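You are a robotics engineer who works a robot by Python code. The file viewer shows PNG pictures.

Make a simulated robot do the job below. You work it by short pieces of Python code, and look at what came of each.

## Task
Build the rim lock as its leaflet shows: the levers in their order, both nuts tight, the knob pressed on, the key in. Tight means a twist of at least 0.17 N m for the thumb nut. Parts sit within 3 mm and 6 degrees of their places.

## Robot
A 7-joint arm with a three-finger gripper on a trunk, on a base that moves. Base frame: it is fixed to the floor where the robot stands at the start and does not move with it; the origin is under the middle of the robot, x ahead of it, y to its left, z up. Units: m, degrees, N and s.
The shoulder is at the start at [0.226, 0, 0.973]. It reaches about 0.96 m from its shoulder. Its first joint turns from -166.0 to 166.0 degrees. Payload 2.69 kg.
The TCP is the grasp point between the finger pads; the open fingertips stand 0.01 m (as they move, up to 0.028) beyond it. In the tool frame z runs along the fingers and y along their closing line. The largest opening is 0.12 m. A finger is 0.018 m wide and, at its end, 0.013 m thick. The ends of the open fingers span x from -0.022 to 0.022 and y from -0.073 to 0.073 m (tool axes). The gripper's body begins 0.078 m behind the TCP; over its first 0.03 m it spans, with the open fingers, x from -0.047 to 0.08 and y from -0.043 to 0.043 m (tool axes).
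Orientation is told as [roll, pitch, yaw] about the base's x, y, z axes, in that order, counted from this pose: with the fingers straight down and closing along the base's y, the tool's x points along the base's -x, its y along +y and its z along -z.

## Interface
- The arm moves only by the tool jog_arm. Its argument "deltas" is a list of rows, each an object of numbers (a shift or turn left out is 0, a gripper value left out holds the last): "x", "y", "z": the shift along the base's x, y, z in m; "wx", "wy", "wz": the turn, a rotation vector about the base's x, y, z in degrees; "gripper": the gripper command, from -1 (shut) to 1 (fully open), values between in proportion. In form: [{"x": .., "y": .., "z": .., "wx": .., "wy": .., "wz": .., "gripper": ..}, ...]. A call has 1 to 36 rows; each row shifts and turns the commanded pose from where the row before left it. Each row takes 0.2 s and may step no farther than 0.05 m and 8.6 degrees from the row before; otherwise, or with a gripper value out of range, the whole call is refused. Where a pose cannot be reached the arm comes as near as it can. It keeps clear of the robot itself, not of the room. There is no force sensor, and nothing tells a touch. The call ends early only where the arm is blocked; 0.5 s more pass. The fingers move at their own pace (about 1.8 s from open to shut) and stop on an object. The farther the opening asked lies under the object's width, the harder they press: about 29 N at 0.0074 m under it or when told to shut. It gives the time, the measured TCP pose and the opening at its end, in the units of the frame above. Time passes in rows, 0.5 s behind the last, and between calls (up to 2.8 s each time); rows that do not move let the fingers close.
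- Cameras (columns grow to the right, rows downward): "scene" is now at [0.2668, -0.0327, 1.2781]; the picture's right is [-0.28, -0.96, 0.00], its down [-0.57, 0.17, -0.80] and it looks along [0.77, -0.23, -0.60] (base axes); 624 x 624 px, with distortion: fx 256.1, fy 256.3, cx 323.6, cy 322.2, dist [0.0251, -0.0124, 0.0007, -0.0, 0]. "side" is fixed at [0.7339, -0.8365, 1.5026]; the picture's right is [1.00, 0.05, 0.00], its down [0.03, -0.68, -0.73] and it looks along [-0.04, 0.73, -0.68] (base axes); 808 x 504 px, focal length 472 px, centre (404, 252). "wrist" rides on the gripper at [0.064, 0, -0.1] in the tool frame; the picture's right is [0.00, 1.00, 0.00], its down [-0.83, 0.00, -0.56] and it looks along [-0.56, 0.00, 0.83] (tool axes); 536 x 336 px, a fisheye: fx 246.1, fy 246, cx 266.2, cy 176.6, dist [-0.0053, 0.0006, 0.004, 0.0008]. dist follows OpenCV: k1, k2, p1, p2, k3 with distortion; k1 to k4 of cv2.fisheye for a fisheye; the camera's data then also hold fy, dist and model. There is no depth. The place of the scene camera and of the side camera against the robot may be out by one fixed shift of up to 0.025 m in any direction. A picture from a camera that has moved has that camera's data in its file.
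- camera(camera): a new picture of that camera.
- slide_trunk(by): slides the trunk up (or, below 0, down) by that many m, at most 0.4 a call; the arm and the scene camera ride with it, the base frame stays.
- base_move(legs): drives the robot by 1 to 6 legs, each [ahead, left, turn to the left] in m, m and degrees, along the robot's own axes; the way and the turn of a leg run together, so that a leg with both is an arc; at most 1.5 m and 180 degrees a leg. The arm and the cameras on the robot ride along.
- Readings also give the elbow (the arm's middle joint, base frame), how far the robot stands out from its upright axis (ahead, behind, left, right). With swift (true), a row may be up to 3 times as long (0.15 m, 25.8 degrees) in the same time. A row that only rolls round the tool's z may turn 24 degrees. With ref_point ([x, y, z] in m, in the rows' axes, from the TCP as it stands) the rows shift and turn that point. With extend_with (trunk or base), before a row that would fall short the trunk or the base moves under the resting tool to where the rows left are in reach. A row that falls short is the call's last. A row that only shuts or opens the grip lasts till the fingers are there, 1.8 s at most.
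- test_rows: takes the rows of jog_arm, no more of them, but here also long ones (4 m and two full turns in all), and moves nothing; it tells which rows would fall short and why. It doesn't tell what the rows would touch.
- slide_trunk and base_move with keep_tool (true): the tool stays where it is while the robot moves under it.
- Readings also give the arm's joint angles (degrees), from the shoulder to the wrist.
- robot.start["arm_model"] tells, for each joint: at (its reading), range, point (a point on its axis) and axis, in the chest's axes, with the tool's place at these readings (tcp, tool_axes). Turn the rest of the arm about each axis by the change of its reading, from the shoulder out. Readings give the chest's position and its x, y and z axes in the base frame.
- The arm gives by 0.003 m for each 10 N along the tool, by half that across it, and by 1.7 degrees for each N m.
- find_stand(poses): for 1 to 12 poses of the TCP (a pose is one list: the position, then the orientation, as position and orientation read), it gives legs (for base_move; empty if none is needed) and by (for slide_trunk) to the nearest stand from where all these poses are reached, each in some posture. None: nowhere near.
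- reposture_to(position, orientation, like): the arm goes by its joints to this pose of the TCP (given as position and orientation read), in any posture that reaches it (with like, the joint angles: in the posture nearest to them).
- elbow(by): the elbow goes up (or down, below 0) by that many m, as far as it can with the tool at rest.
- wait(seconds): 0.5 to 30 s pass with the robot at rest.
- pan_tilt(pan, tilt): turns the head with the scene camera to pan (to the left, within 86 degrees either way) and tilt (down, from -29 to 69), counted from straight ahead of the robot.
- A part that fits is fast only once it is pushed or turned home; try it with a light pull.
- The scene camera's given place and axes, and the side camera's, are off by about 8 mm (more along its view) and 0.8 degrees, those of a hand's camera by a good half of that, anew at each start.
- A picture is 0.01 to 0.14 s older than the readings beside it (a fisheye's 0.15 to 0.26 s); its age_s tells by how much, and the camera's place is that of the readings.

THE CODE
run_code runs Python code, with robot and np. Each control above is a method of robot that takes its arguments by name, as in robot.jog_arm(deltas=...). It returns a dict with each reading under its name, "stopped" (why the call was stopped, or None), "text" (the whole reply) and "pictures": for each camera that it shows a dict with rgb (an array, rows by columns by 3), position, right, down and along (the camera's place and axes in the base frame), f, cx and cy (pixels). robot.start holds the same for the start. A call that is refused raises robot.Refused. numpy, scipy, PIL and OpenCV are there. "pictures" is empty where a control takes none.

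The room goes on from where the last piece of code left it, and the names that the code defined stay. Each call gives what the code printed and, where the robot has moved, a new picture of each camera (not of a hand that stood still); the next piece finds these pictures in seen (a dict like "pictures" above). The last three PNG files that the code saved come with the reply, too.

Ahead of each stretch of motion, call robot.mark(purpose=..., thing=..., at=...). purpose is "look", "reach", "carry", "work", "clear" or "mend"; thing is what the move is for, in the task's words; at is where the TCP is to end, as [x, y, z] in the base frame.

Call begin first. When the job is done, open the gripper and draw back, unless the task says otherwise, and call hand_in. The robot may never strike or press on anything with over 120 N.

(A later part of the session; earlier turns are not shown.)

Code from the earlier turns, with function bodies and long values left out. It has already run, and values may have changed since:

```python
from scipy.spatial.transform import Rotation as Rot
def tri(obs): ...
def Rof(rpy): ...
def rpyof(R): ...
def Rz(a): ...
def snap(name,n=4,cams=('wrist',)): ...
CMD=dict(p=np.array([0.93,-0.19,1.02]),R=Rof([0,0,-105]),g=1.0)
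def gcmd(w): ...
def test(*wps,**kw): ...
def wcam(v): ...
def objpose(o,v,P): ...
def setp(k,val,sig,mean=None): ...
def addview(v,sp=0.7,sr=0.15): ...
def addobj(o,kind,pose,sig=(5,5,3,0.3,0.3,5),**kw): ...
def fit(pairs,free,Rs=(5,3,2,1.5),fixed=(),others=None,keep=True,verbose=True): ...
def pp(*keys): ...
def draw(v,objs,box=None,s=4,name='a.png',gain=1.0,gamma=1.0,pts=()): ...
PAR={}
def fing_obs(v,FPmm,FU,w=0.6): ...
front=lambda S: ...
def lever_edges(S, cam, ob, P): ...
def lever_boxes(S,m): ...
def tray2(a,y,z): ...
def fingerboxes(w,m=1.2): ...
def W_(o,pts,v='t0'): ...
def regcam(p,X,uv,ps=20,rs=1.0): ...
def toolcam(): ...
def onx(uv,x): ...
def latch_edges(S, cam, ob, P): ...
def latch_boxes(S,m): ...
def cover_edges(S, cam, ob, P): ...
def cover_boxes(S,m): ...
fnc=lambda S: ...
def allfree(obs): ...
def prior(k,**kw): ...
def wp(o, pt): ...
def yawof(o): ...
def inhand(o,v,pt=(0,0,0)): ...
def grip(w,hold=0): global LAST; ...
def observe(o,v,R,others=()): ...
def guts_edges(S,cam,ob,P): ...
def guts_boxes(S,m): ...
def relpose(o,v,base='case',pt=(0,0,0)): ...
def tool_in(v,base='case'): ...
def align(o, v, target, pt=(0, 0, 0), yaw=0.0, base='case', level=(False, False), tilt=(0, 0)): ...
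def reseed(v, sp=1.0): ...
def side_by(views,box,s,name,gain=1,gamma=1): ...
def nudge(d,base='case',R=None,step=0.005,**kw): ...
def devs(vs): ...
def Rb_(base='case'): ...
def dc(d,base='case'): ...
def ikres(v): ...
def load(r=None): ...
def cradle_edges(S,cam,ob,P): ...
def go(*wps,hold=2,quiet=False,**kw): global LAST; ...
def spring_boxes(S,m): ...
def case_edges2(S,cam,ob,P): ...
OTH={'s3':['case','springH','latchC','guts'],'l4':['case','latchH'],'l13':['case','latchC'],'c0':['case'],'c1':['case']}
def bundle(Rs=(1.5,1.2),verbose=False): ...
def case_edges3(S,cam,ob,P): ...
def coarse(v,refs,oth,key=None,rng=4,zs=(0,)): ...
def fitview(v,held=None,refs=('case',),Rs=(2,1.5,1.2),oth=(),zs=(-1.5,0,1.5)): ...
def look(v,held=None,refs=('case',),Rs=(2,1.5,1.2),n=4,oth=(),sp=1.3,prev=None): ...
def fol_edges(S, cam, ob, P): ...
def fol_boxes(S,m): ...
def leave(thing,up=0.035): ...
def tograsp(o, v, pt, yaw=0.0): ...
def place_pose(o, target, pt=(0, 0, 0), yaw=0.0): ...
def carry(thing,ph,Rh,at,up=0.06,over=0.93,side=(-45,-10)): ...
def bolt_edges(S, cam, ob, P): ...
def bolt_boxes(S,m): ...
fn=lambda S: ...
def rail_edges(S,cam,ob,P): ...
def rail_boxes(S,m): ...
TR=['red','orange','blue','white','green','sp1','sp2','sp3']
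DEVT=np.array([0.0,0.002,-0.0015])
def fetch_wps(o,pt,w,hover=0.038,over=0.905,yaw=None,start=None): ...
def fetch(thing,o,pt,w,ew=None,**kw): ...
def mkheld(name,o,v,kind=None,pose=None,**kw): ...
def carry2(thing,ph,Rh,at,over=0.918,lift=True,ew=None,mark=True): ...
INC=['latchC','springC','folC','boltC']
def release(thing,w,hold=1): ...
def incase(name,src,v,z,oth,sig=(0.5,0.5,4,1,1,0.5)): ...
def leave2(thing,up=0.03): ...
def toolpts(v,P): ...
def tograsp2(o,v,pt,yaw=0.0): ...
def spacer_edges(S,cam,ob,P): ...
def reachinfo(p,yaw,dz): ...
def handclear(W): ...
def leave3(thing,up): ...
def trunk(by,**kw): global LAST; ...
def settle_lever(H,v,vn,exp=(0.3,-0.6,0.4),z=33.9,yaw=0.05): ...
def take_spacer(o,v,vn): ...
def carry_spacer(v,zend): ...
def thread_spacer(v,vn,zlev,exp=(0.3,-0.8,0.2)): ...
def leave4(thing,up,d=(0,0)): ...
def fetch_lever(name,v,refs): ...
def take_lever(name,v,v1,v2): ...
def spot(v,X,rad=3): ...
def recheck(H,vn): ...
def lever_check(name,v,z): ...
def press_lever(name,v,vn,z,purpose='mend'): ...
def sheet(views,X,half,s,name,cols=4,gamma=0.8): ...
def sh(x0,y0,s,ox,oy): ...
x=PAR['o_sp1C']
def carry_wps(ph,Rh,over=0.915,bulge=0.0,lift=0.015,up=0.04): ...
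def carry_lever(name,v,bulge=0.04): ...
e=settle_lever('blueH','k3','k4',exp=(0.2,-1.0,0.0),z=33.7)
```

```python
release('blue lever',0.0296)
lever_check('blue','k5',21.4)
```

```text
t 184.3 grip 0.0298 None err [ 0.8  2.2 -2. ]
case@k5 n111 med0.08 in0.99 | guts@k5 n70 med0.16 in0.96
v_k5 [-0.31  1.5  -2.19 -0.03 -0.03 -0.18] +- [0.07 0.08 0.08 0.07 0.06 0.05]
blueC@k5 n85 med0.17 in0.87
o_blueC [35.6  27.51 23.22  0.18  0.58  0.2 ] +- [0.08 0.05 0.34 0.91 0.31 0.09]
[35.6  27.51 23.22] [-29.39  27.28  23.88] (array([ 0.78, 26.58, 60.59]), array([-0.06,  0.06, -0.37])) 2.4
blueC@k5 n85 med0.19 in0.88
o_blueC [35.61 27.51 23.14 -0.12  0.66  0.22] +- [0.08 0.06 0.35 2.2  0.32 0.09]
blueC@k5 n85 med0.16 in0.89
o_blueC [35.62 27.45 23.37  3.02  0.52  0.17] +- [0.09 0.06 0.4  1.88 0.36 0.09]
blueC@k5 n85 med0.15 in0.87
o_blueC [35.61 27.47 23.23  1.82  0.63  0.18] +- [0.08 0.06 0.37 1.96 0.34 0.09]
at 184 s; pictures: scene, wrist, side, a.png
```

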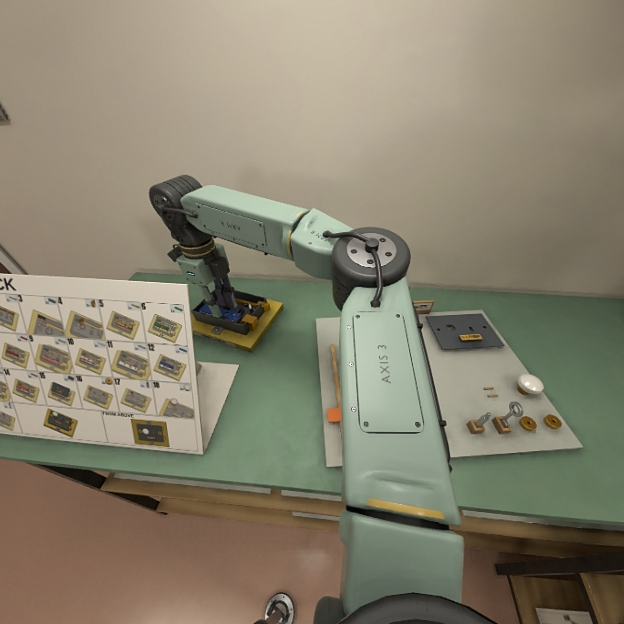

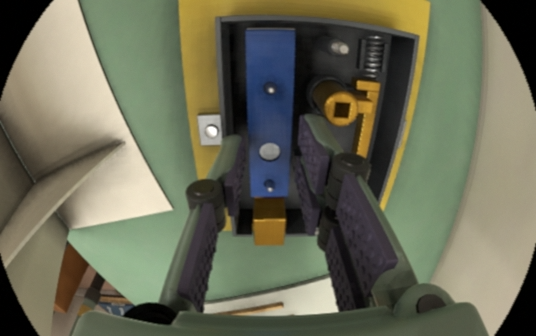

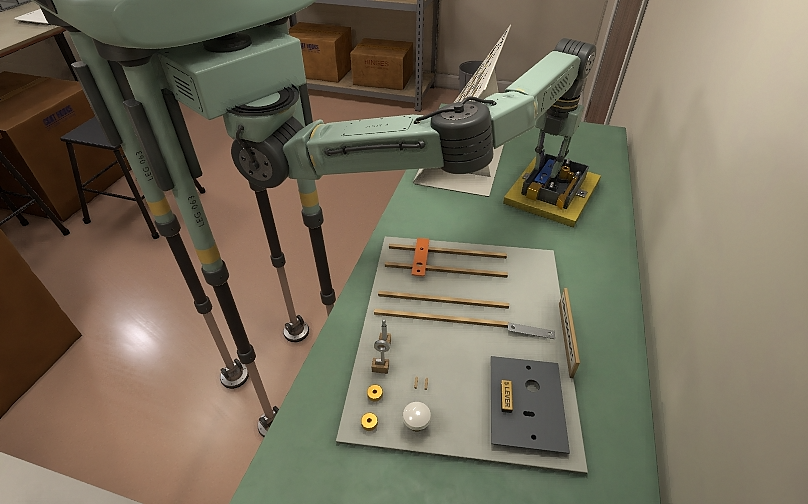

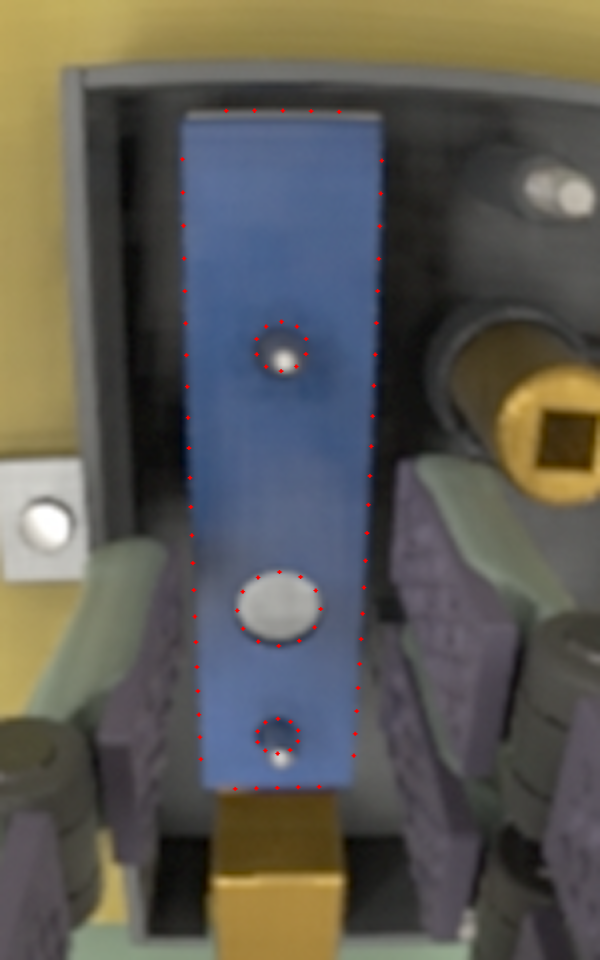

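```python
setp('o_blueC',(34.5,27.3,21.4,0,0,0),(0.7,0.5,3,0.5,0.5,0.5))
fit([('blueC','k5')],['o_blueC'],Rs=(1.0,0.8,0.8),others={'k5':[]},keep=False); pp('o_blueC')
draw('k5',['blueC'],box=(220,15,330,215),s=5,name='a.png',gamma=0.7)
sheet(['t0','f0','f1','g0','g1','p0','p1','w0'],(950,-305,812),50,3.5,'b.png')
```

```text
blueC@k5 n82 med0.23 in0.91
o_blueC [34.63 27.5  22.48 -0.07 -0.03  0.27] +- [0.12 0.05 0.36 0.49 0.32 0.08]
at 184 s; pictures: a.png, b.png
```

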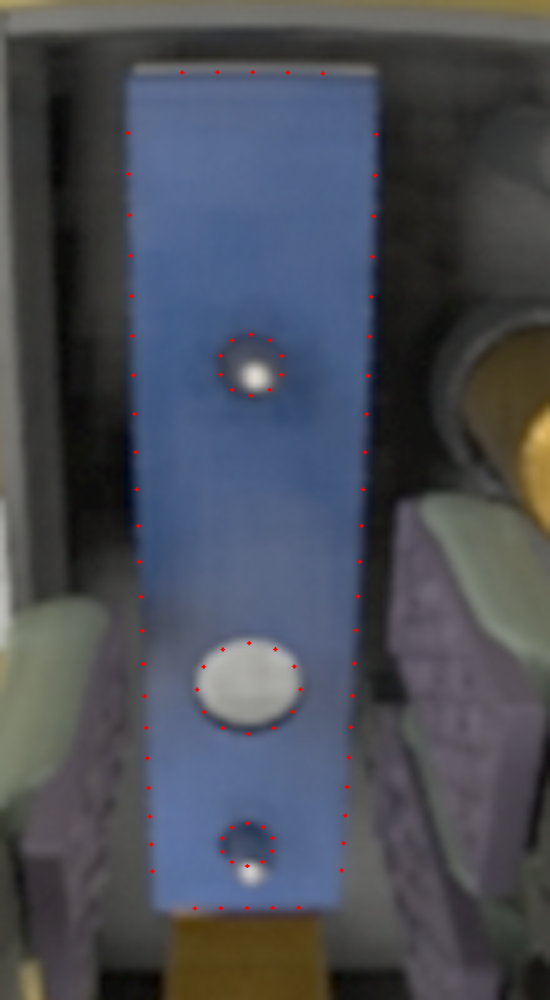

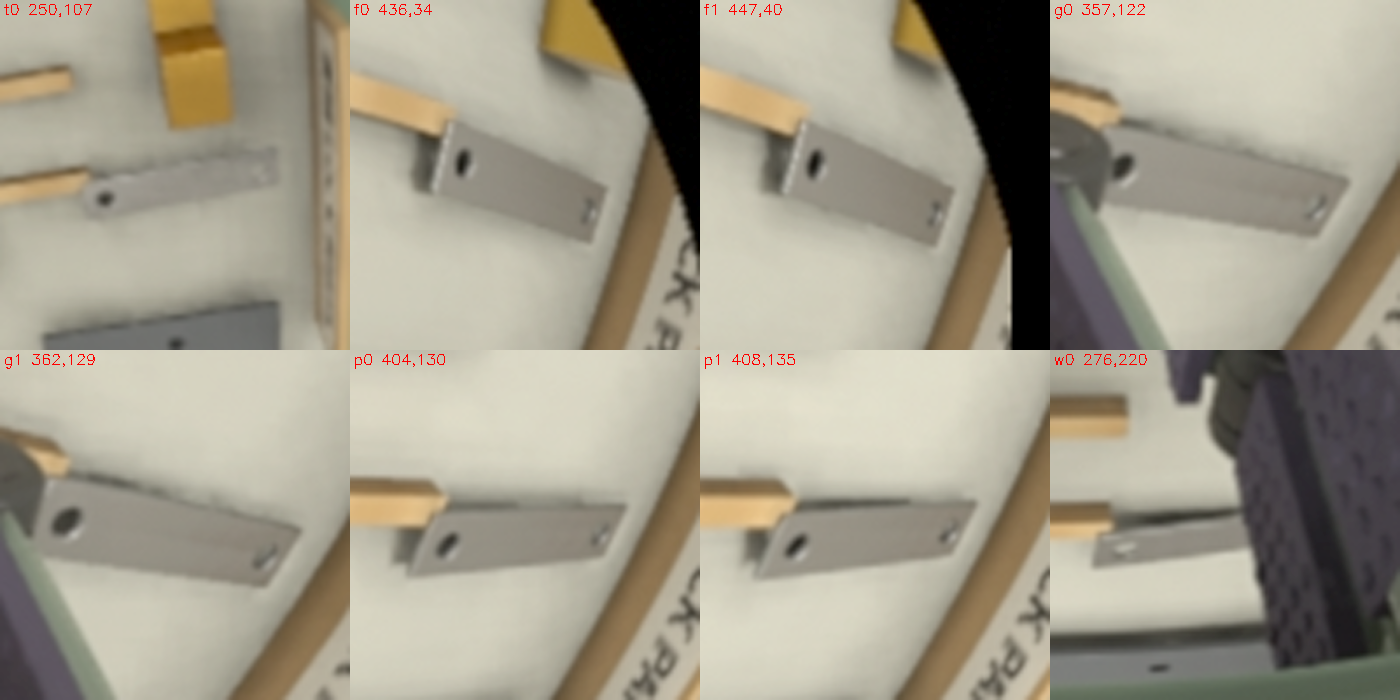

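```python
setp('o_blueC',(34.6,27.4,21.4,0,0,0.2),(0.3,0.3,0.5,0.2,0.2,0.3)); INC.append('blueC')
G={'t0':sh(250,107,3.5,0,0),'f0':sh(436,34,3.5,350,0),'f1':sh(447,40,3.5,700,0),'g0':sh(357,122,3.5,1050,0),'g1':sh(362,129,3.5,0,350),'p0':sh(404,130,3.5,350,350),'p1':sh(408,135,3.5,700,350),'w0':sh(276,220,3.5,1050,350)}
pts={'hi_hole':{'t0':(105,198),'f0':(465,162),'f1':(817,163),'g1':(67,523),'p0':(448,545),'p1':(797,546),'w0':(1123,547)},
 'lo_hole':{'f0':(590,211),'f1':(936,213),'g0':(1316,208),'g1':(265,557),'p0':(602,537),'p1':(951,535),'t0':(266,169)},
 'lo_plus':{'f0':(607,189),'f1':(954,190),'g0':(1350,180),'g1':(301,528),'p0':(626,507),'p1':(976,502),'t0':(277,149)},
 'lo_minus':{'f0':(591,243),'f1':(937,248),'g0':(1315,237),'g1':(264,587),'p0':(600,562),'p1':(950,561),'t0':(279,183)},
 'hi_minus':{'f0':(433,190),'f1':(784,193),'p0':(410,576),'p1':(757,578),'w0':(1094,567),'t0':(85,219)}}
P3={}
for k,d in pts.items():
    X,e=tri([(wcam(v),G[v](*q)) for v,q in d.items()]); P3[k]=X*1000; print(k,P3[k].round(1),np.round(e,1))
d=P3['lo_hole']-P3['hi_hole']; print(np.linalg.norm(d),np.degrees(np.arctan2(d[1],d[0])),np.degrees(np.arcsin(d[2]/np.linalg.norm(d))))
addobj('sp4','spacer',np.r_[P3['lo_hole'],0,5.7,np.degrees(np.arctan2(d[1],d[0]))],(2,2,1.5,2,1,2))
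prs=[('sp4',v) for v in ('t0','f0','f1','g0','g1','g3','p0','p1','w0')]
fit(prs,['o_sp4'],Rs=(2,1.5,1.2),others={v:[] for _,v in prs},keep=False); pp('o_sp4')
print(W_('sp4',[(0,0,0),(-65,0,0),(-74,9,0),(-74,-9,0),(9,0,0)]).round(1))
t,R=objpose('rail','t0',PAR); print(((W_('sp4',[(0,0,0),(-65,0,0),(-74,9,0),(-74,-9,0),(9,0,0)])-t)@R).round(1))
draw('g3',['sp4','rail'],box=(330,90,536,290),s=4,name='a.png')
```

```text
hi_hole [ 918.6 -304.   816.5] [0.2 0.4 0.4 0.6 0.2 0.1 1. ]
lo_hole [ 985.6 -311.6  809. ] [0.9 1.  1.  0.9 1.  1.1 0.9]
lo_plus [ 992.6 -303.1  808.4] [0.3 0.3 0.6 0.7 0.6 0.3 0.3]
lo_minus [ 990.7 -320.6  808.9] [0.6 0.5 0.9 0.7 1.2 1.4 0.8]
hi_minus [ 909.3 -311.8  817. ] [0.2 0.4 0.4 0.2 0.4 0.4]
67.84415309089245 -6.468307938514888 -6.353248545419033
sp4@t0 n60 med0.20 in0.78 | sp4@f0 n63 med0.28 in0.68 | sp4@f1 n35 med0.30 in0.71 | sp4@g0 n41 med0.27 in0.71 | sp4@g1 n44 med0.22 in0.77 | sp4@g3 n51 med0.30 in0.71 | sp4@p0 n63 med0.26 in0.75 | sp4@p1 n61 med0.27 in0.72 | sp4@w0 n20 med0.40 in0.65
o_sp4 [ 983.7  -310.8   809.2    -2.09    6.17   -5.51] +- [0.13 0.09 0.12 0.53 0.08 0.11]
[[ 983.7 -310.8  809.2]
 [ 919.4 -304.5  816.2]
 [ 911.3 -294.6  816.8]
 [ 909.6 -312.5  817.5]
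 [ 992.6 -311.7  808.2]]
[[ -65.  -194.9   -5.7]
 [ -63.5 -130.3    1.3]
 [ -54.3 -121.5    2. ]
 [ -72.3 -121.2    2.6]
 [ -65.3 -203.8   -6.7]]
at 184 s; pictures: a.png
```

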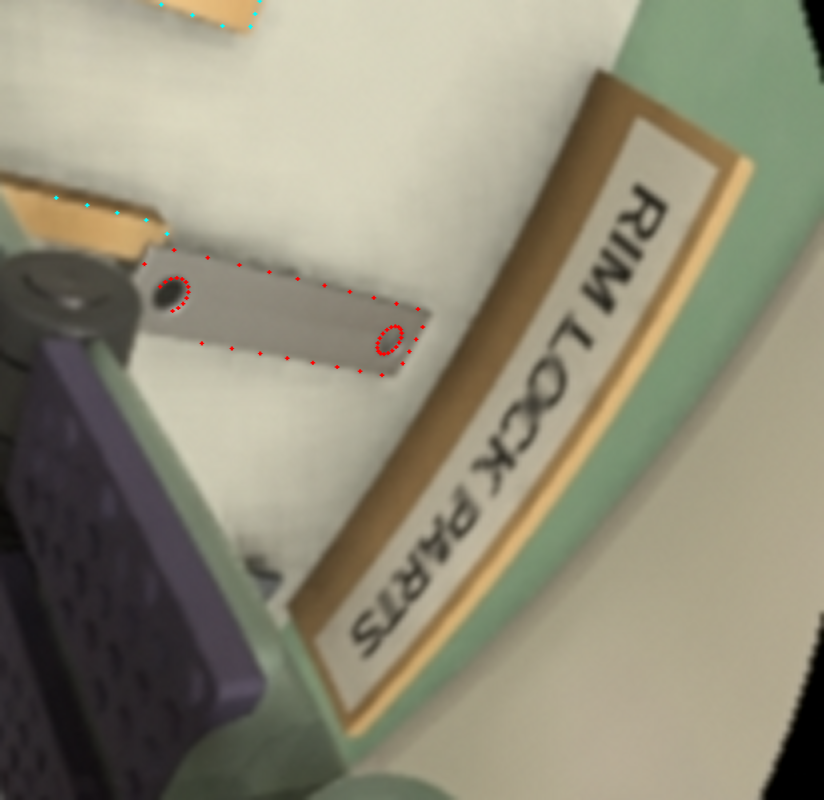

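```python
TR.append('sp4')
x=PAR['o_sp4']; ax=Rz(x[5])@np.array([0,1.,0]); Rt=Rot.from_rotvec(np.radians(6.17)*ax).as_matrix(); Rg=Rt@Rof([0,0,x[5]-180]); nrm=Rt@np.array([0,0,1.])
pg=wp('sp4',(-57,0,0))+nrm*0.0255-DEVT; ph=pg+[0,0,0.014]; print(pg,rpyof(Rg))
sv=dict(CMD); CMD['p']=CMD['p']+[-0.003,-0.006,0.03]; p0=CMD['p'].copy(); d=ph-p0; L=np.linalg.norm(d[:2])
pm=p0+d*(1-0.045/L); pm[2]=0.895; p2=p0+d*(1-0.008/L); p2[2]=ph[2]+0.018
Rm=Rot.from_rotvec(0.92*Rot.from_matrix(Rg@CMD['R'].T).as_rotvec()).as_matrix()@CMD['R']
W=[(pm,Rm,gcmd(0.026),0.047),(p2,Rg,None,0.035),(ph,None,None,0.02)]; print(handclear(W)); CMD.update(sv)
t=test((p0,None,None,0.02),*W,(pg,None,None,0.01))
if 'every row' in t['text']:
    leave2('blue lever',0.03)
    robot.mark(purpose='reach',thing='spacer',at=[float(v) for v in pg]); go(*W)
    look('v0',None,('rail','cover'),oth=TR,sp=1.5)
    fit([('sp4','v0')],['o_sp4'],Rs=(2.5,1.5,1.2),others={'v0':[]},keep=False); pp('o_sp4')
    print(tool_in('v0','sp4'),tool_in('v0','rail'),load())
    draw('v0',['rail','sp4','cover'],box=(110,0,430,300),s=3,name='a.png')
```

```text
[ 0.93   -0.3075  0.8422] [ -0.      -6.17   174.4877]
(array([0.218, 0.179]), 13)
every row is in reach
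t 188.2 rows 15 stop None err [-0.9  1.8 -1. ] [0.1 0.1 0.4] w 0.0254 q [32.5, 101.6, -91.8, 92.8, -75.8, 93.4, 24.5] chest 1.0246 [0.0, 0.0] leaf 0.376
rail@v0 n214 med0.09 in0.97 | cover@v0 n101 med0.15 in0.95
v_v0 [-0.17  2.45 -1.21  0.26  0.07  0.31] +- [0.09 0.09 0.07 0.03 0.06 0.03]
sp4@v0 n64 med0.14 in0.80
o_sp4 [ 982.38 -310.77  809.14    0.31    5.98   -5.78] +- [0.14 0.08 0.71 1.8  0.59 0.14]
(array([-57.31,   0.63,  40.07]), array([-0.12,  0.28,  0.58])) (array([ -63.35, -140.8 ,   40.12]), array([  0.28,   6.31, -90.89])) 2.4
at 188 s; pictures: scene, wrist, side, a.png
```

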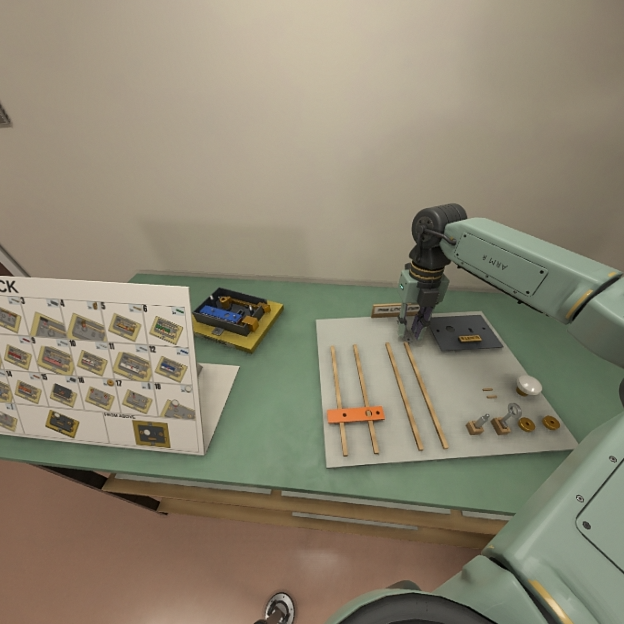

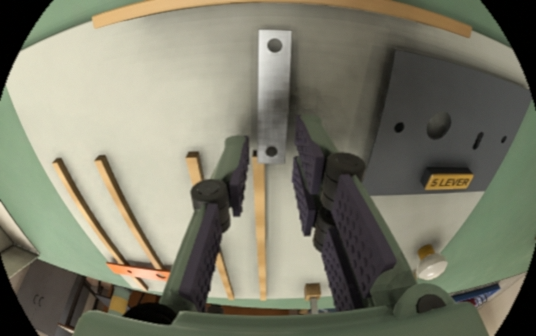

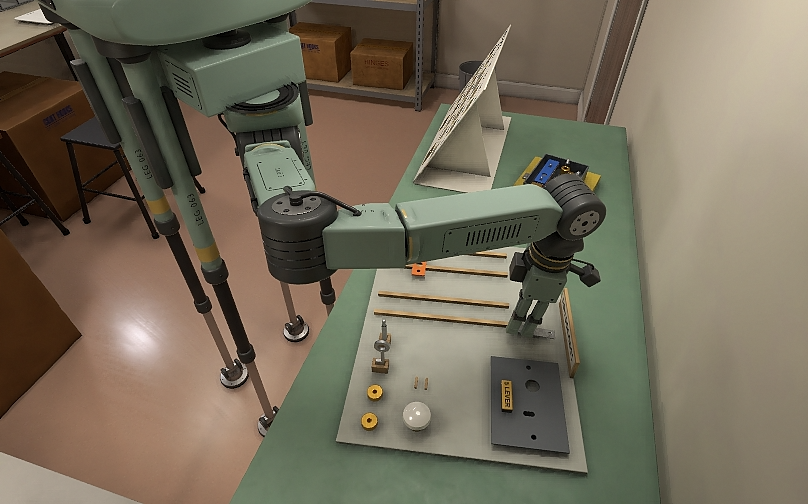

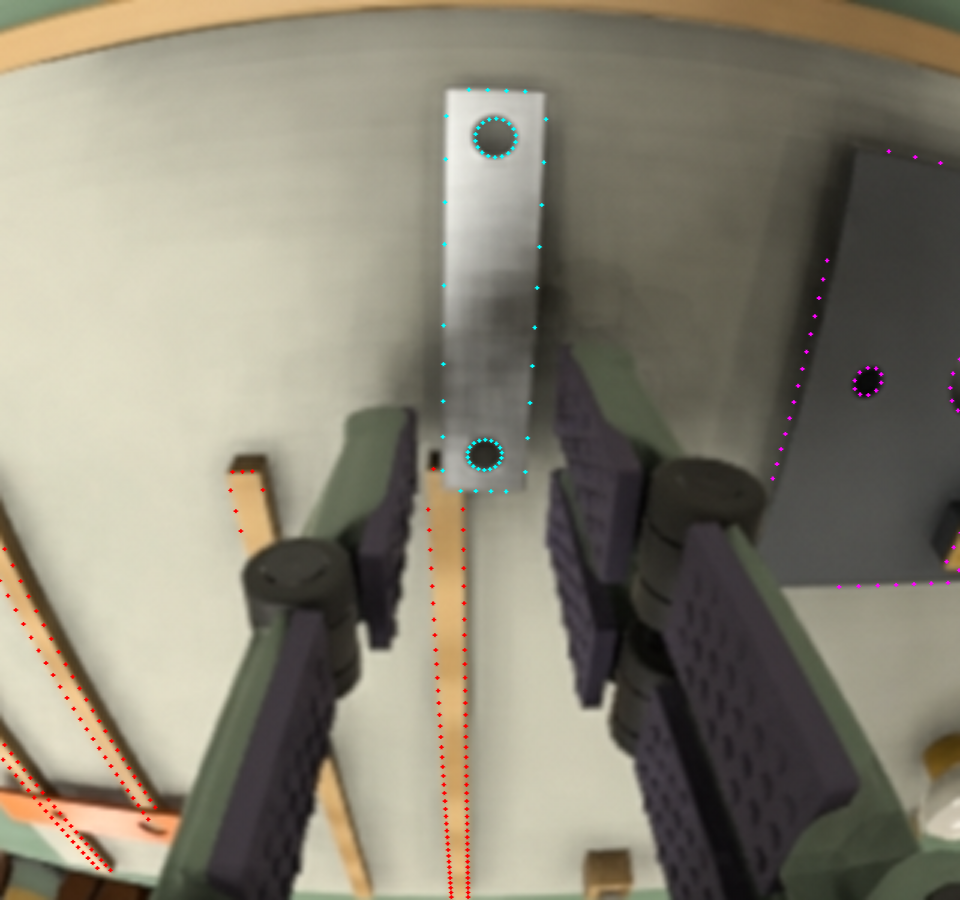

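```python
p,R=tograsp2('sp4','v0',(-56,0.3,26.0)); print((p-CMD['p'])*1000,rpyof(R))
go((p,R,None,0.007))
look('v1',None,('rail','cover'),oth=TR,sp=1.0); t_=tool_in('v1','sp4')[0]; print(t_,load())
draw('v1',['sp4'],box=(190,0,350,220),s=4,name='a.png')
if abs(t_[1])<1.5 and 24.8<t_[2]<27 and t_[0]>-58.5:
    grip(0.013,hold=1)
    snap('v2'); addview('v2',0.8,0.2); fitview('v2',None,('rail','cover'),oth=TR)
    mkheld('spH','sp4','v2'); print(load())
    draw('v2',['spH'],box=(190,0,350,220),s=4,name='b.png')
```

```text
[ -0.1831  -0.2322 -14.1285] [  0.      -6.17   173.9095]
t 189.3 rows 5 stop None err [-2.6  3.5 -1.9] [0.  0.2 0.3] w 0.0254 q [32.5, 100.6, -92.9, 93.1, -76.8, 92.3, 25.2] chest 1.0246 [0.0, 0.0] leaf 0.376
rail@v1 n204 med0.10 in0.95 | cover@v1 n85 med0.19 in0.94
v_v1 [-0.1   2.47 -1.05  0.17  0.15  0.42] +- [0.09 0.09 0.08 0.03 0.06 0.04]
[-55.95   0.32  26.17] 2.4
t 190.5 grip 0.0179 None err [-2.7  3.3 -2.1]
rail@v2 n202 med0.09 in0.95 | cover@v2 n88 med0.21 in0.93
v_v2 [-0.16  2.22 -1.17  0.2   0.04  0.35] +- [0.09 0.09 0.08 0.03 0.06 0.04]
spH@v2 n56 med0.22 in0.79
o_spH [ 56.32  -0.09 -25.62   0.12  -0.17  -0.12] +- [0.08 0.08 0.51 0.97 0.42 0.11]
2.4
at 191 s; pictures: scene, wrist, side, a.png, b.png
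```

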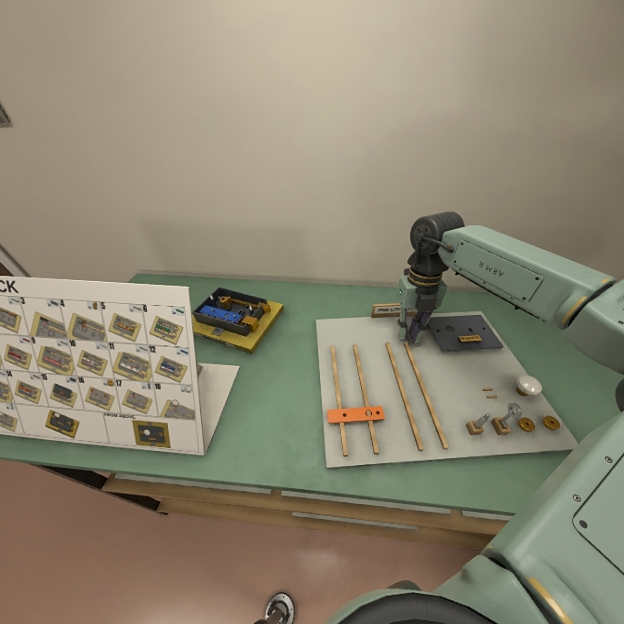

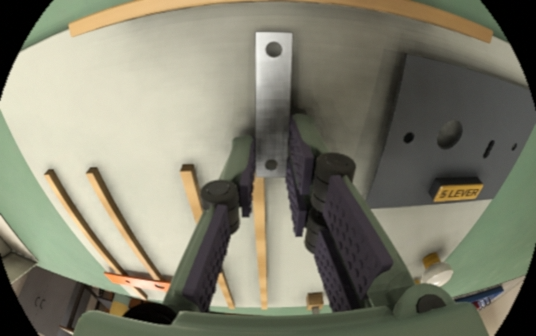

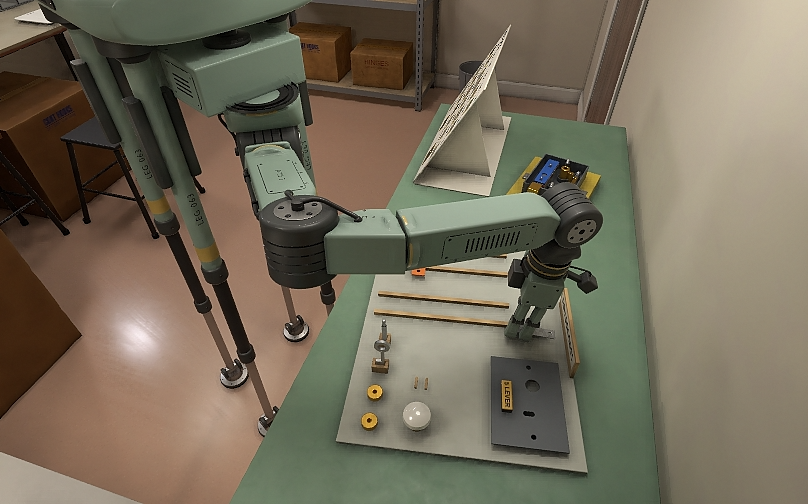

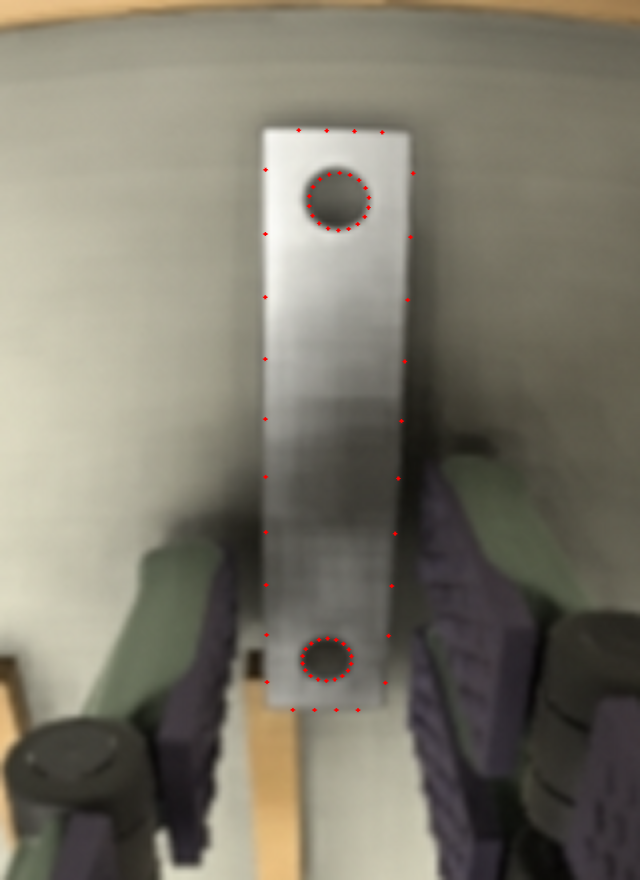

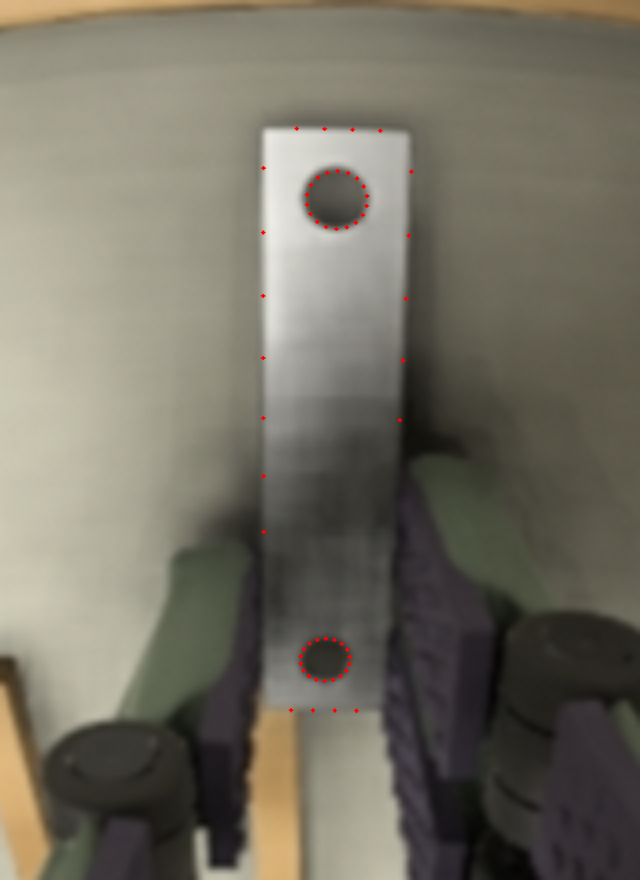

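```python
TR.remove('sp4')
at,Rh=place_pose('spH',(35.06,27.05,27.5)); ph,Rh=place_pose('spH',(35.06,27.05,41))
W=carry_wps(ph,Rh,over=0.915,up=0.05); W[1]=(CMD['p']+[-0.003,0.018,0.052],None,None,0.04); print(handclear(W)); t=test(*W)
if 'every row' in t['text']:
    robot.mark(purpose='carry',thing='spacer',at=[float(x) for x in at]); go(*W)
    look('v3','spH',('case','guts'),oth=INC)
    print(relpose('spH','v3'),relpose('spH','v3',pt=(-65,0,0))[0],tool_in('v3'),load())
    draw('v3',['case','guts','spH'],box=(150,0,410,240),s=4,name='a.png')
```

```text
(array([0.205, 0.172]), 16)
every row is in reach
t 194.3 rows 18 stop None err [-1.5  1.  -1.2] [-0.1 -0.  -0.1] w 0.0179 q [-19.2, 101.9, -89.5, 78.3, -78.5, 92.8, -3.7] chest 1.0232 [0.0, 0.0] leaf 0.137
case@v3 n92 med0.07 in1.00 | guts@v3 n58 med0.17 in0.86
spH@v3 n57 med0.23 in0.86
o_spH [ 56.5    0.14 -25.39   0.01   0.    -0.05] +- [0.07 0.06 0.51 0.94 0.4  0.11]
v_v3 [-1.35  0.76 -2.37  0.02 -0.07 -0.2 ] +- [0.09 0.13 0.1  0.09 0.07 0.06]
(array([34.09, 28.06, 39.32]), array([-0.06,  0.  , -0.14])) [-30.91  28.21  39.32] (array([-22.41,  28.04,  64.7 ]), array([-0.07, -0.  , -0.08])) 2.4
at 194 s; pictures: scene, wrist, side, a.png
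```

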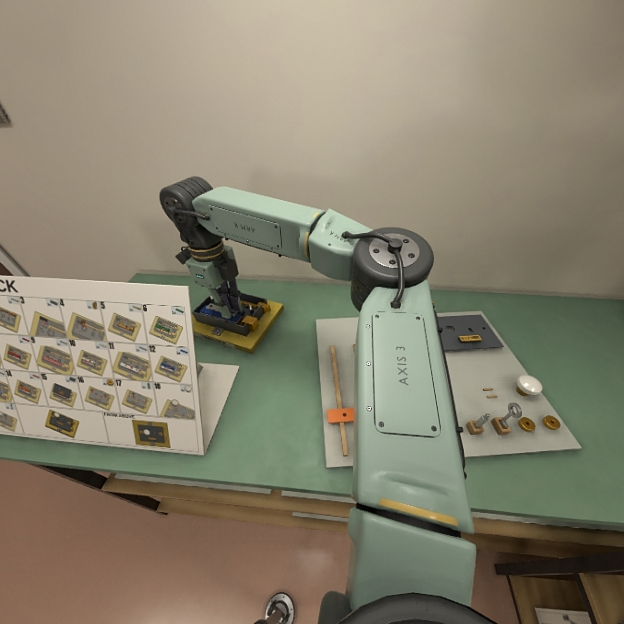

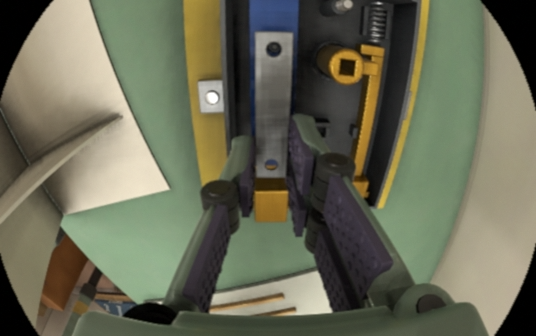

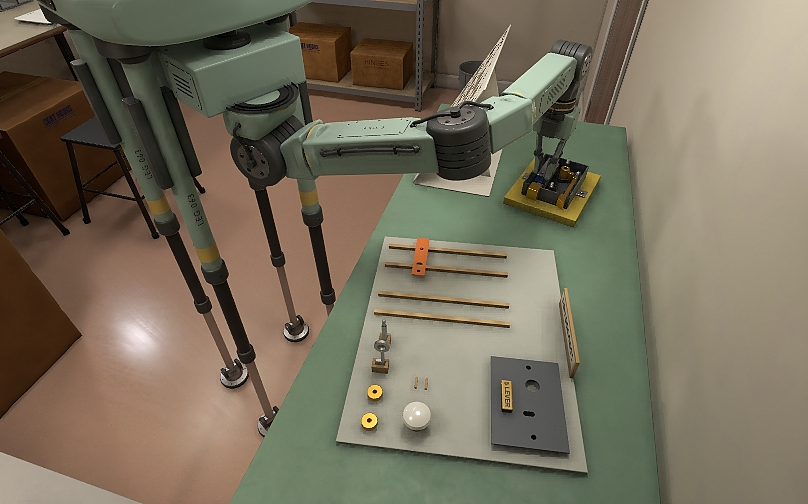

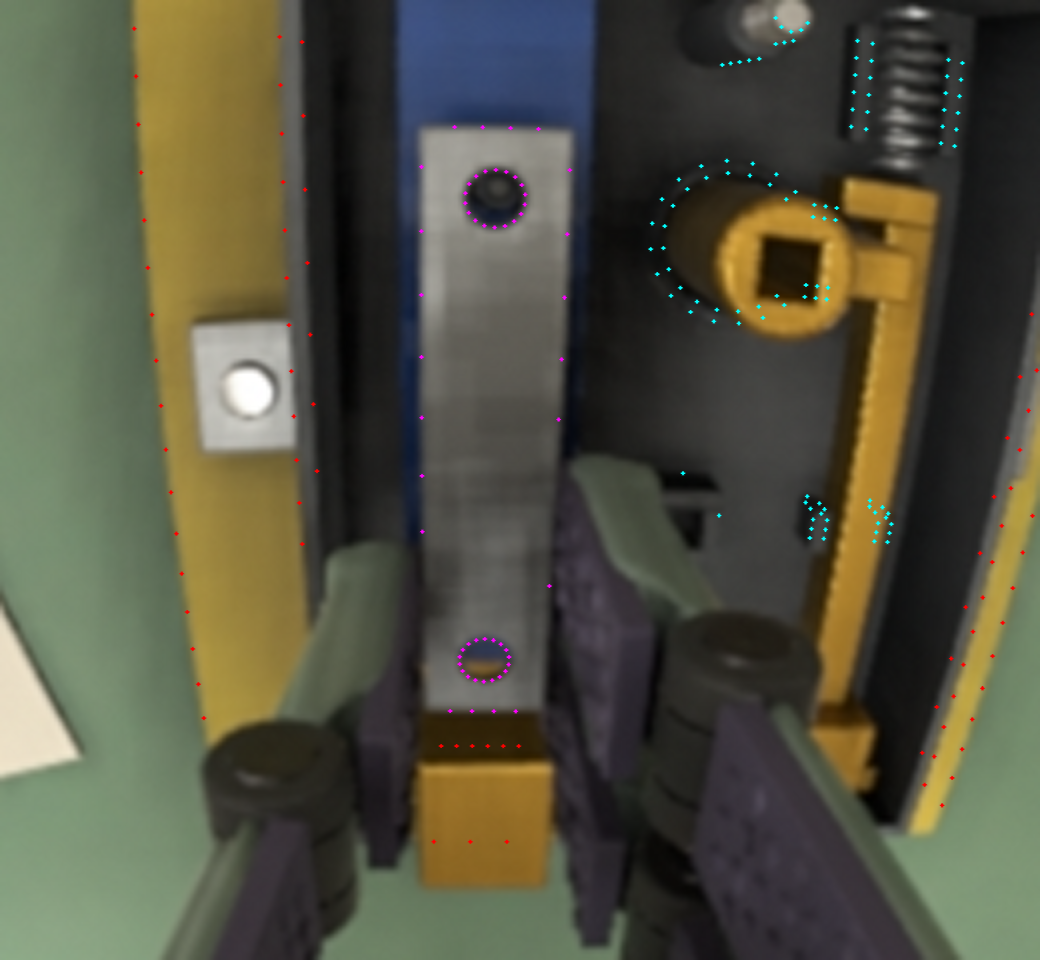

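```python
p,R=align('spH','v3',(35.06,27.05,26.4),yaw=0.05); p=p-np.array([0.5,-0.5,0.1])/1000; d=p-CMD['p']; print(d*1000)
go((CMD['p']+[d[0],d[1],-0.004],R,None,0.006),(p,None,None,0.004))
look('v4','spH',('case','guts'),oth=INC,sp=0.8)
print(relpose('spH','v4'),relpose('spH','v4',pt=(-65,0,0))[0],tool_in('v4'),load())
draw('v4',['spH'],box=(220,15,330,215),s=5,name='a.png',gamma=0.7)
```

```text
[  1.0137   0.7787 -13.0146]
t 195.6 rows 6 stop None err [-1.7  0.6 -2.2] [0.  0.  0.2] w 0.0179 q [-19.4, 101.0, -90.3, 78.4, -79.3, 91.9, -4.1] chest 1.0232 [0.0, -0.0001] leaf 0.136
case@v4 n92 med0.10 in0.97 | guts@v4 n67 med0.20 in0.87
spH@v4 n56 med0.20 in0.86
o_spH [ 56.41   0.03 -25.2    0.07  -0.25  -0.03] +- [0.07 0.06 0.49 0.93 0.39 0.1 ]
v_v4 [-1.03  0.76 -1.83 -0.06 -0.08  0.03] +- [0.07 0.09 0.09 0.08 0.06 0.05]
(array([35.29, 27.56, 26.97]), array([-0.05, -0.19,  0.31])) [-29.71  27.2   26.75] (array([-21.1 ,  27.25,  52.23]), array([-0.12,  0.06,  0.34])) 2.4
at 196 s; pictures: scene, wrist, side, a.png
```

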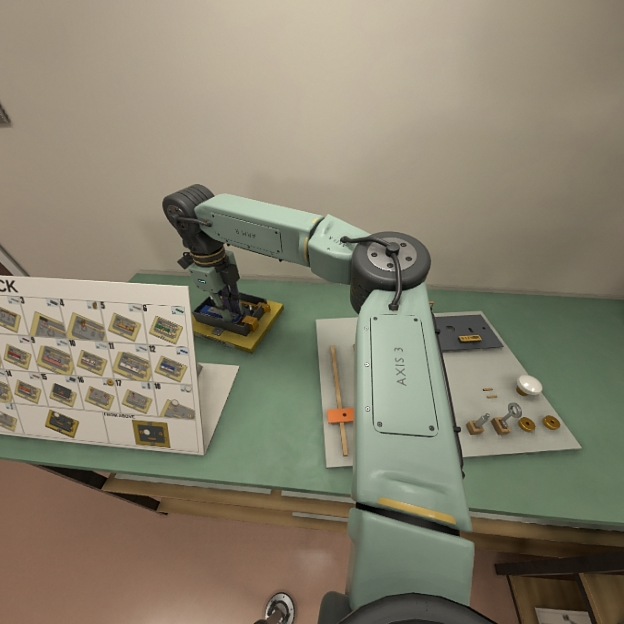

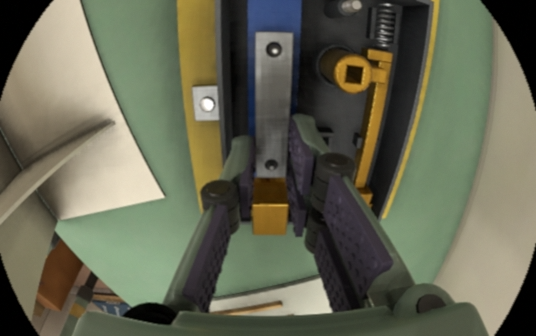

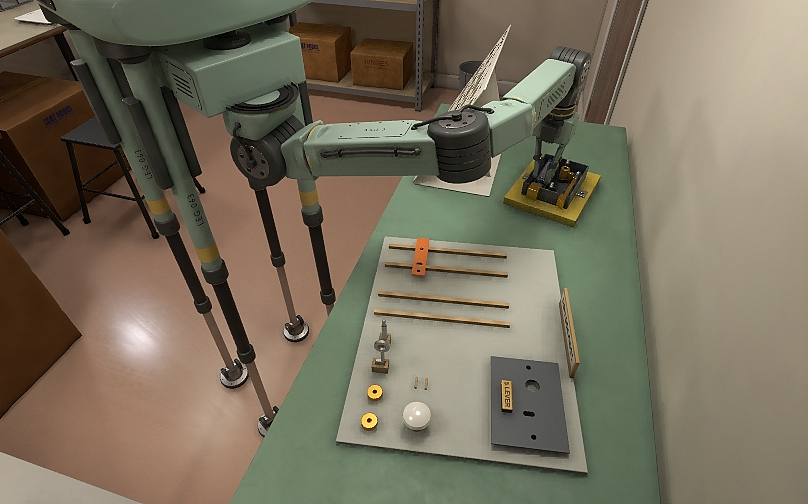

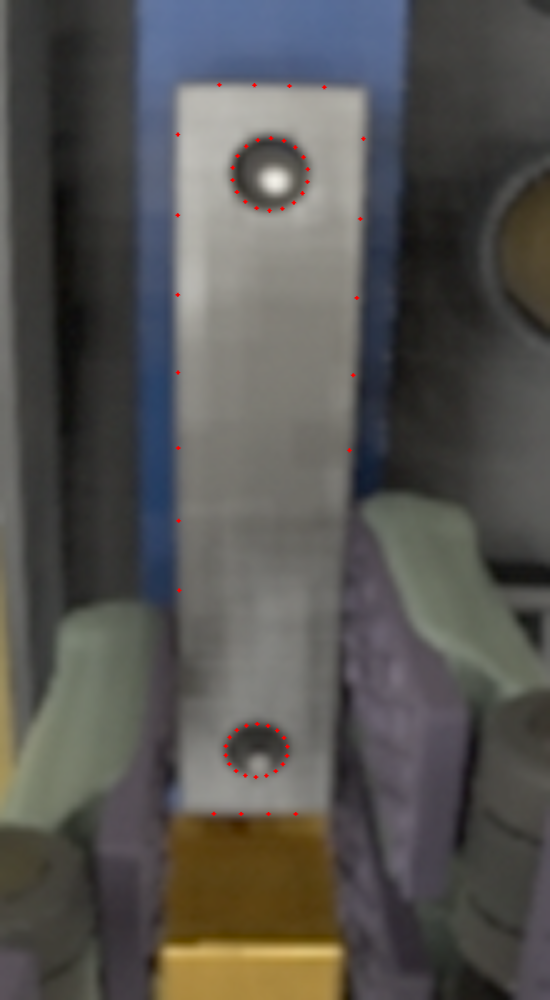

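```python
release('spacer',0.0214)
incase('sp4C','spH','v5',23.0,INC,sig=(0.5,0.5,4,6,1,0.5))
draw('v5',['sp4C'],box=(220,15,330,215),s=5,name='b.png',gamma=0.7)
x=PAR['o_sp4C']
if abs(x[2]-23.2)<1.5 and abs(x[3])<4.5 and abs(x[4])<1.5:
    INC.append('sp4C')
    leave4('spacer',0.034,(0,-0.3))
    W,p=fetch_wps('orange',(-33,0,0),0.034,over=0.895); 
    W=[(np.r_[(CMD['p'][:2]+p[:2])/2+[0.025,-0.03],0.902],rpyof(CMD['R'])[2]+10,gcmd(0.034),0.047)]+W
    print(handclear(W)); t=test(*W,(p+[0,0,0.026],None,None,0.007))
    if 'every row' in t['text']:
        robot.mark(purpose='reach',thing='orange lever',at=[float(v) for v in p+[0,0,0.027]]); go(*W)
        look('o0',None,('rail','orange'),oth=TR,sp=1.5)
        fit([('orange','o0')],['o_orange'],Rs=(3,2,1.2),others=OTH); pp('o_orange')
        print(tool_in('o0','orange'),tool_in('o0','rail'),load())
        draw('o0',['rail','orange'],box=(110,0,430,300),s=3,name='a.png')
```

```text
t 196.2 grip 0.0218 None err [-1.   2.7 -1.5]
case@v5 n90 med0.10 in0.99 | guts@v5 n73 med0.23 in0.89
v_v5 [-1.05  1.77 -1.66 -0.11 -0.11  0.02] +- [0.07 0.09 0.09 0.08 0.06 0.05]
sp4C@v5 n63 med0.20 in0.81
o_sp4C [35.15 27.47 24.39 -0.04 -0.68  0.73] +- [0.08 0.07 0.69 2.53 0.52 0.09]
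[35.15 27.47 24.39] [-29.84  26.65  23.62] (array([-20.23,  27.75,  52.4 ]), array([-0.17,  0.09,  0.32])) 2.4
(array([0.124, 0.143]), 13)
every row is in reach
t 200.2 rows 15 stop None err [-0.7  2.  -0.9] [0.1 0.1 0.1] w 0.0337 q [45.8, 93.5, -77.2, 142.1, -77.6, 95.0, -28.6] chest 1.023 [0.0, 0.0] leaf 0.276
rail@o0 n181 med0.09 in0.98 | orange@o0 n86 med0.23 in0.79
v_o0 [-1.18  2.96 -0.81  0.27  0.27 -0.03] +- [0.06 0.05 0.17 0.07 0.05 0.03]
orange@o0 n86 med0.15 in0.90
o_orange [ 753.05 -109.99  817.31   -0.     -0.02   85.53] +- [0.05 0.13 0.23 0.15 0.13 0.08]
(array([-32.04,   1.33,  38.91]), array([ 0.29, -0.23, -0.41])) (array([85.92, 51.51, 41.6 ]), array([ 0.34, -0.28, -0.6 ])) 2.4
at 200 s; pictures: scene, wrist, side, b.png, a.png
```

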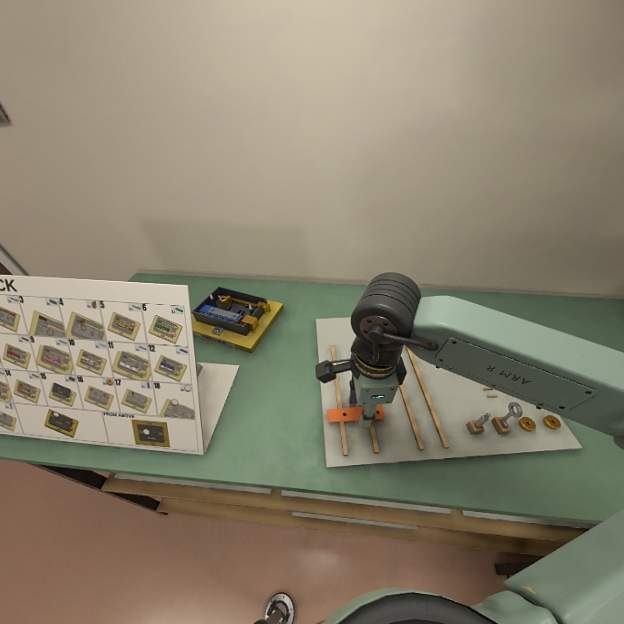

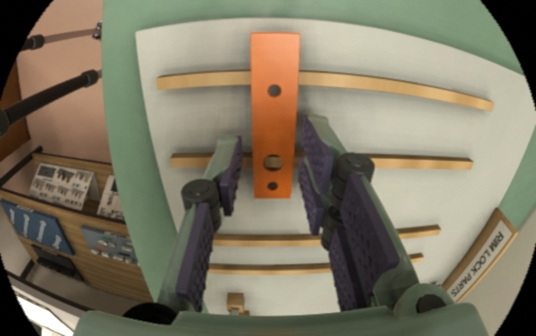

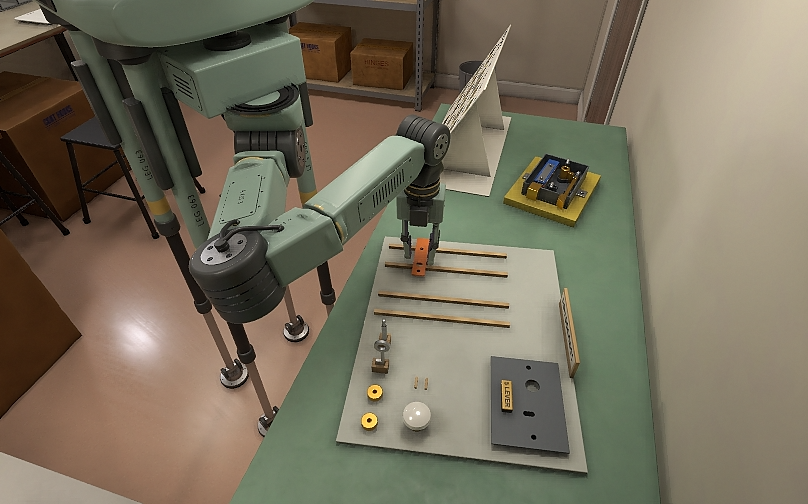

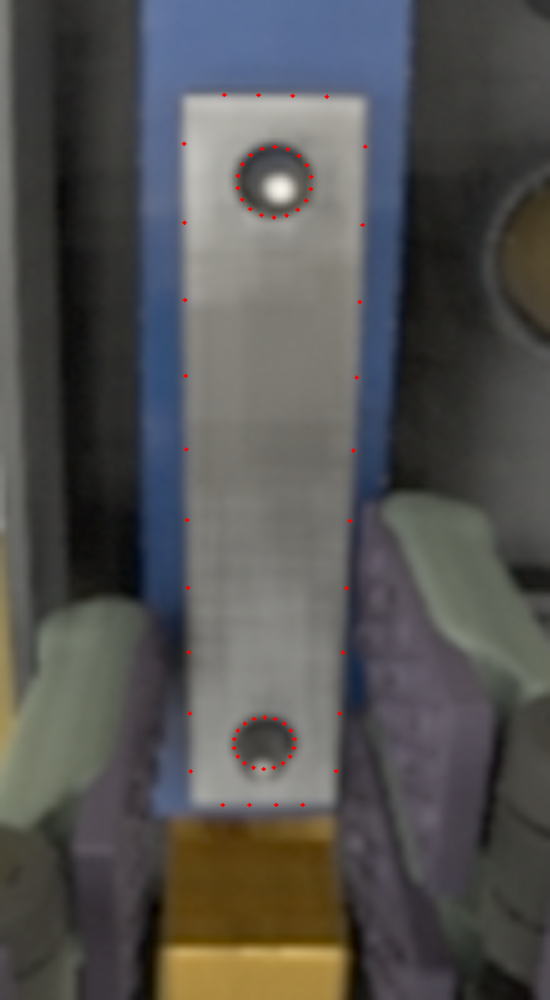

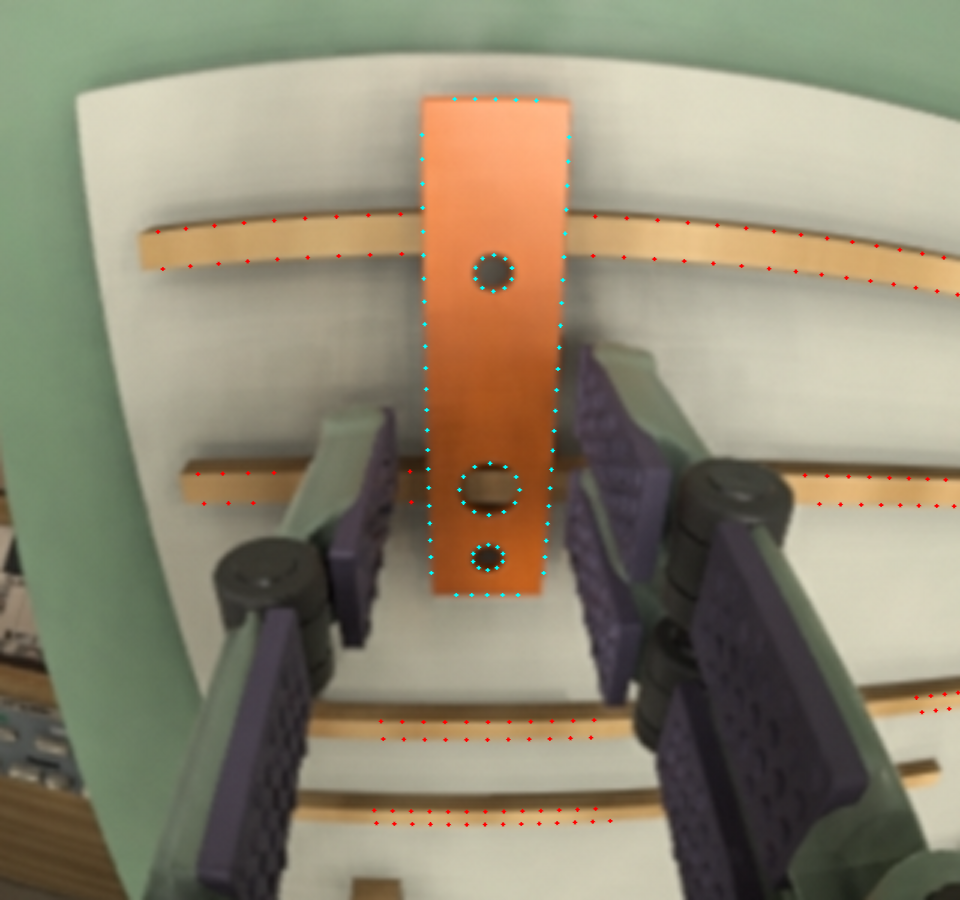

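```python
PAR['o_orange'][2]=817.65
if take_lever('orange','o0','o1','o2'): carry_lever('orange','o3',bulge=0.05)
```

```text
[  1.2554  -1.0563 -11.6689]
rail@o1 n179 med0.11 in0.98 | orange@o1 n86 med0.16 in0.87
v_o1 [-2.    3.06  0.62  0.23  0.24  0.14] +- [0.04 0.04 0.15 0.06 0.05 0.03]
[-32.96   0.82  28.34] 31.37 7.1
t 202.3 grip 0.026 None err [-0.7  2.6  0.1]
rail@o2 n175 med0.12 in0.98
v_o2 [-1.29  3.08  0.52  0.12 -0.09  0.12] +- [0.39 0.06 0.2  0.08 0.07 0.03]
orangeH@o2 n72 med0.16 in0.97
o_orangeH [ 32.66  -0.09 -28.87   0.18   0.42  -0.07] +- [0.09 0.05 0.3  0.86 0.26 0.08]
(array([85.08, 50.31, 31.26]), array([-0.03, -0.15, -0.03])) 2.4
(array([0.127, 0.151]), 13)
t 205.4 rows 15 stop None err [-1.7  2.1 -0.8] [-0.2  0.   0.1] w 0.026 q [-23.6, 102.4, -90.2, 72.7, -78.1, 93.6, -5.1] chest 1.0227 [0.0, -0.0001] leaf 0.131
case@o3 n111 med0.09 in0.99 | guts@o3 n60 med0.16 in0.93
orangeH@o3 n71 med0.17 in0.94
o_orangeH [ 33.33   0.04 -27.32  -0.05   0.03  -0.1 ] +- [0.09 0.05 0.26 0.85 0.23 0.07]
v_o3 [-1.9   1.4  -0.14 -0.09 -0.05  0.06] +- [0.09 0.09 0.11 0.09 0.07 0.05]
(array([34.82, 28.98, 41.78]), array([-0.16,  0.14,  0.04])) [-30.18  28.94  41.94] (array([ 1.54, 28.91, 69.16]), array([-0.11,  0.11,  0.13])) 2.4
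at 205 s; pictures: scene, wrist, side, b.png, a.png
```

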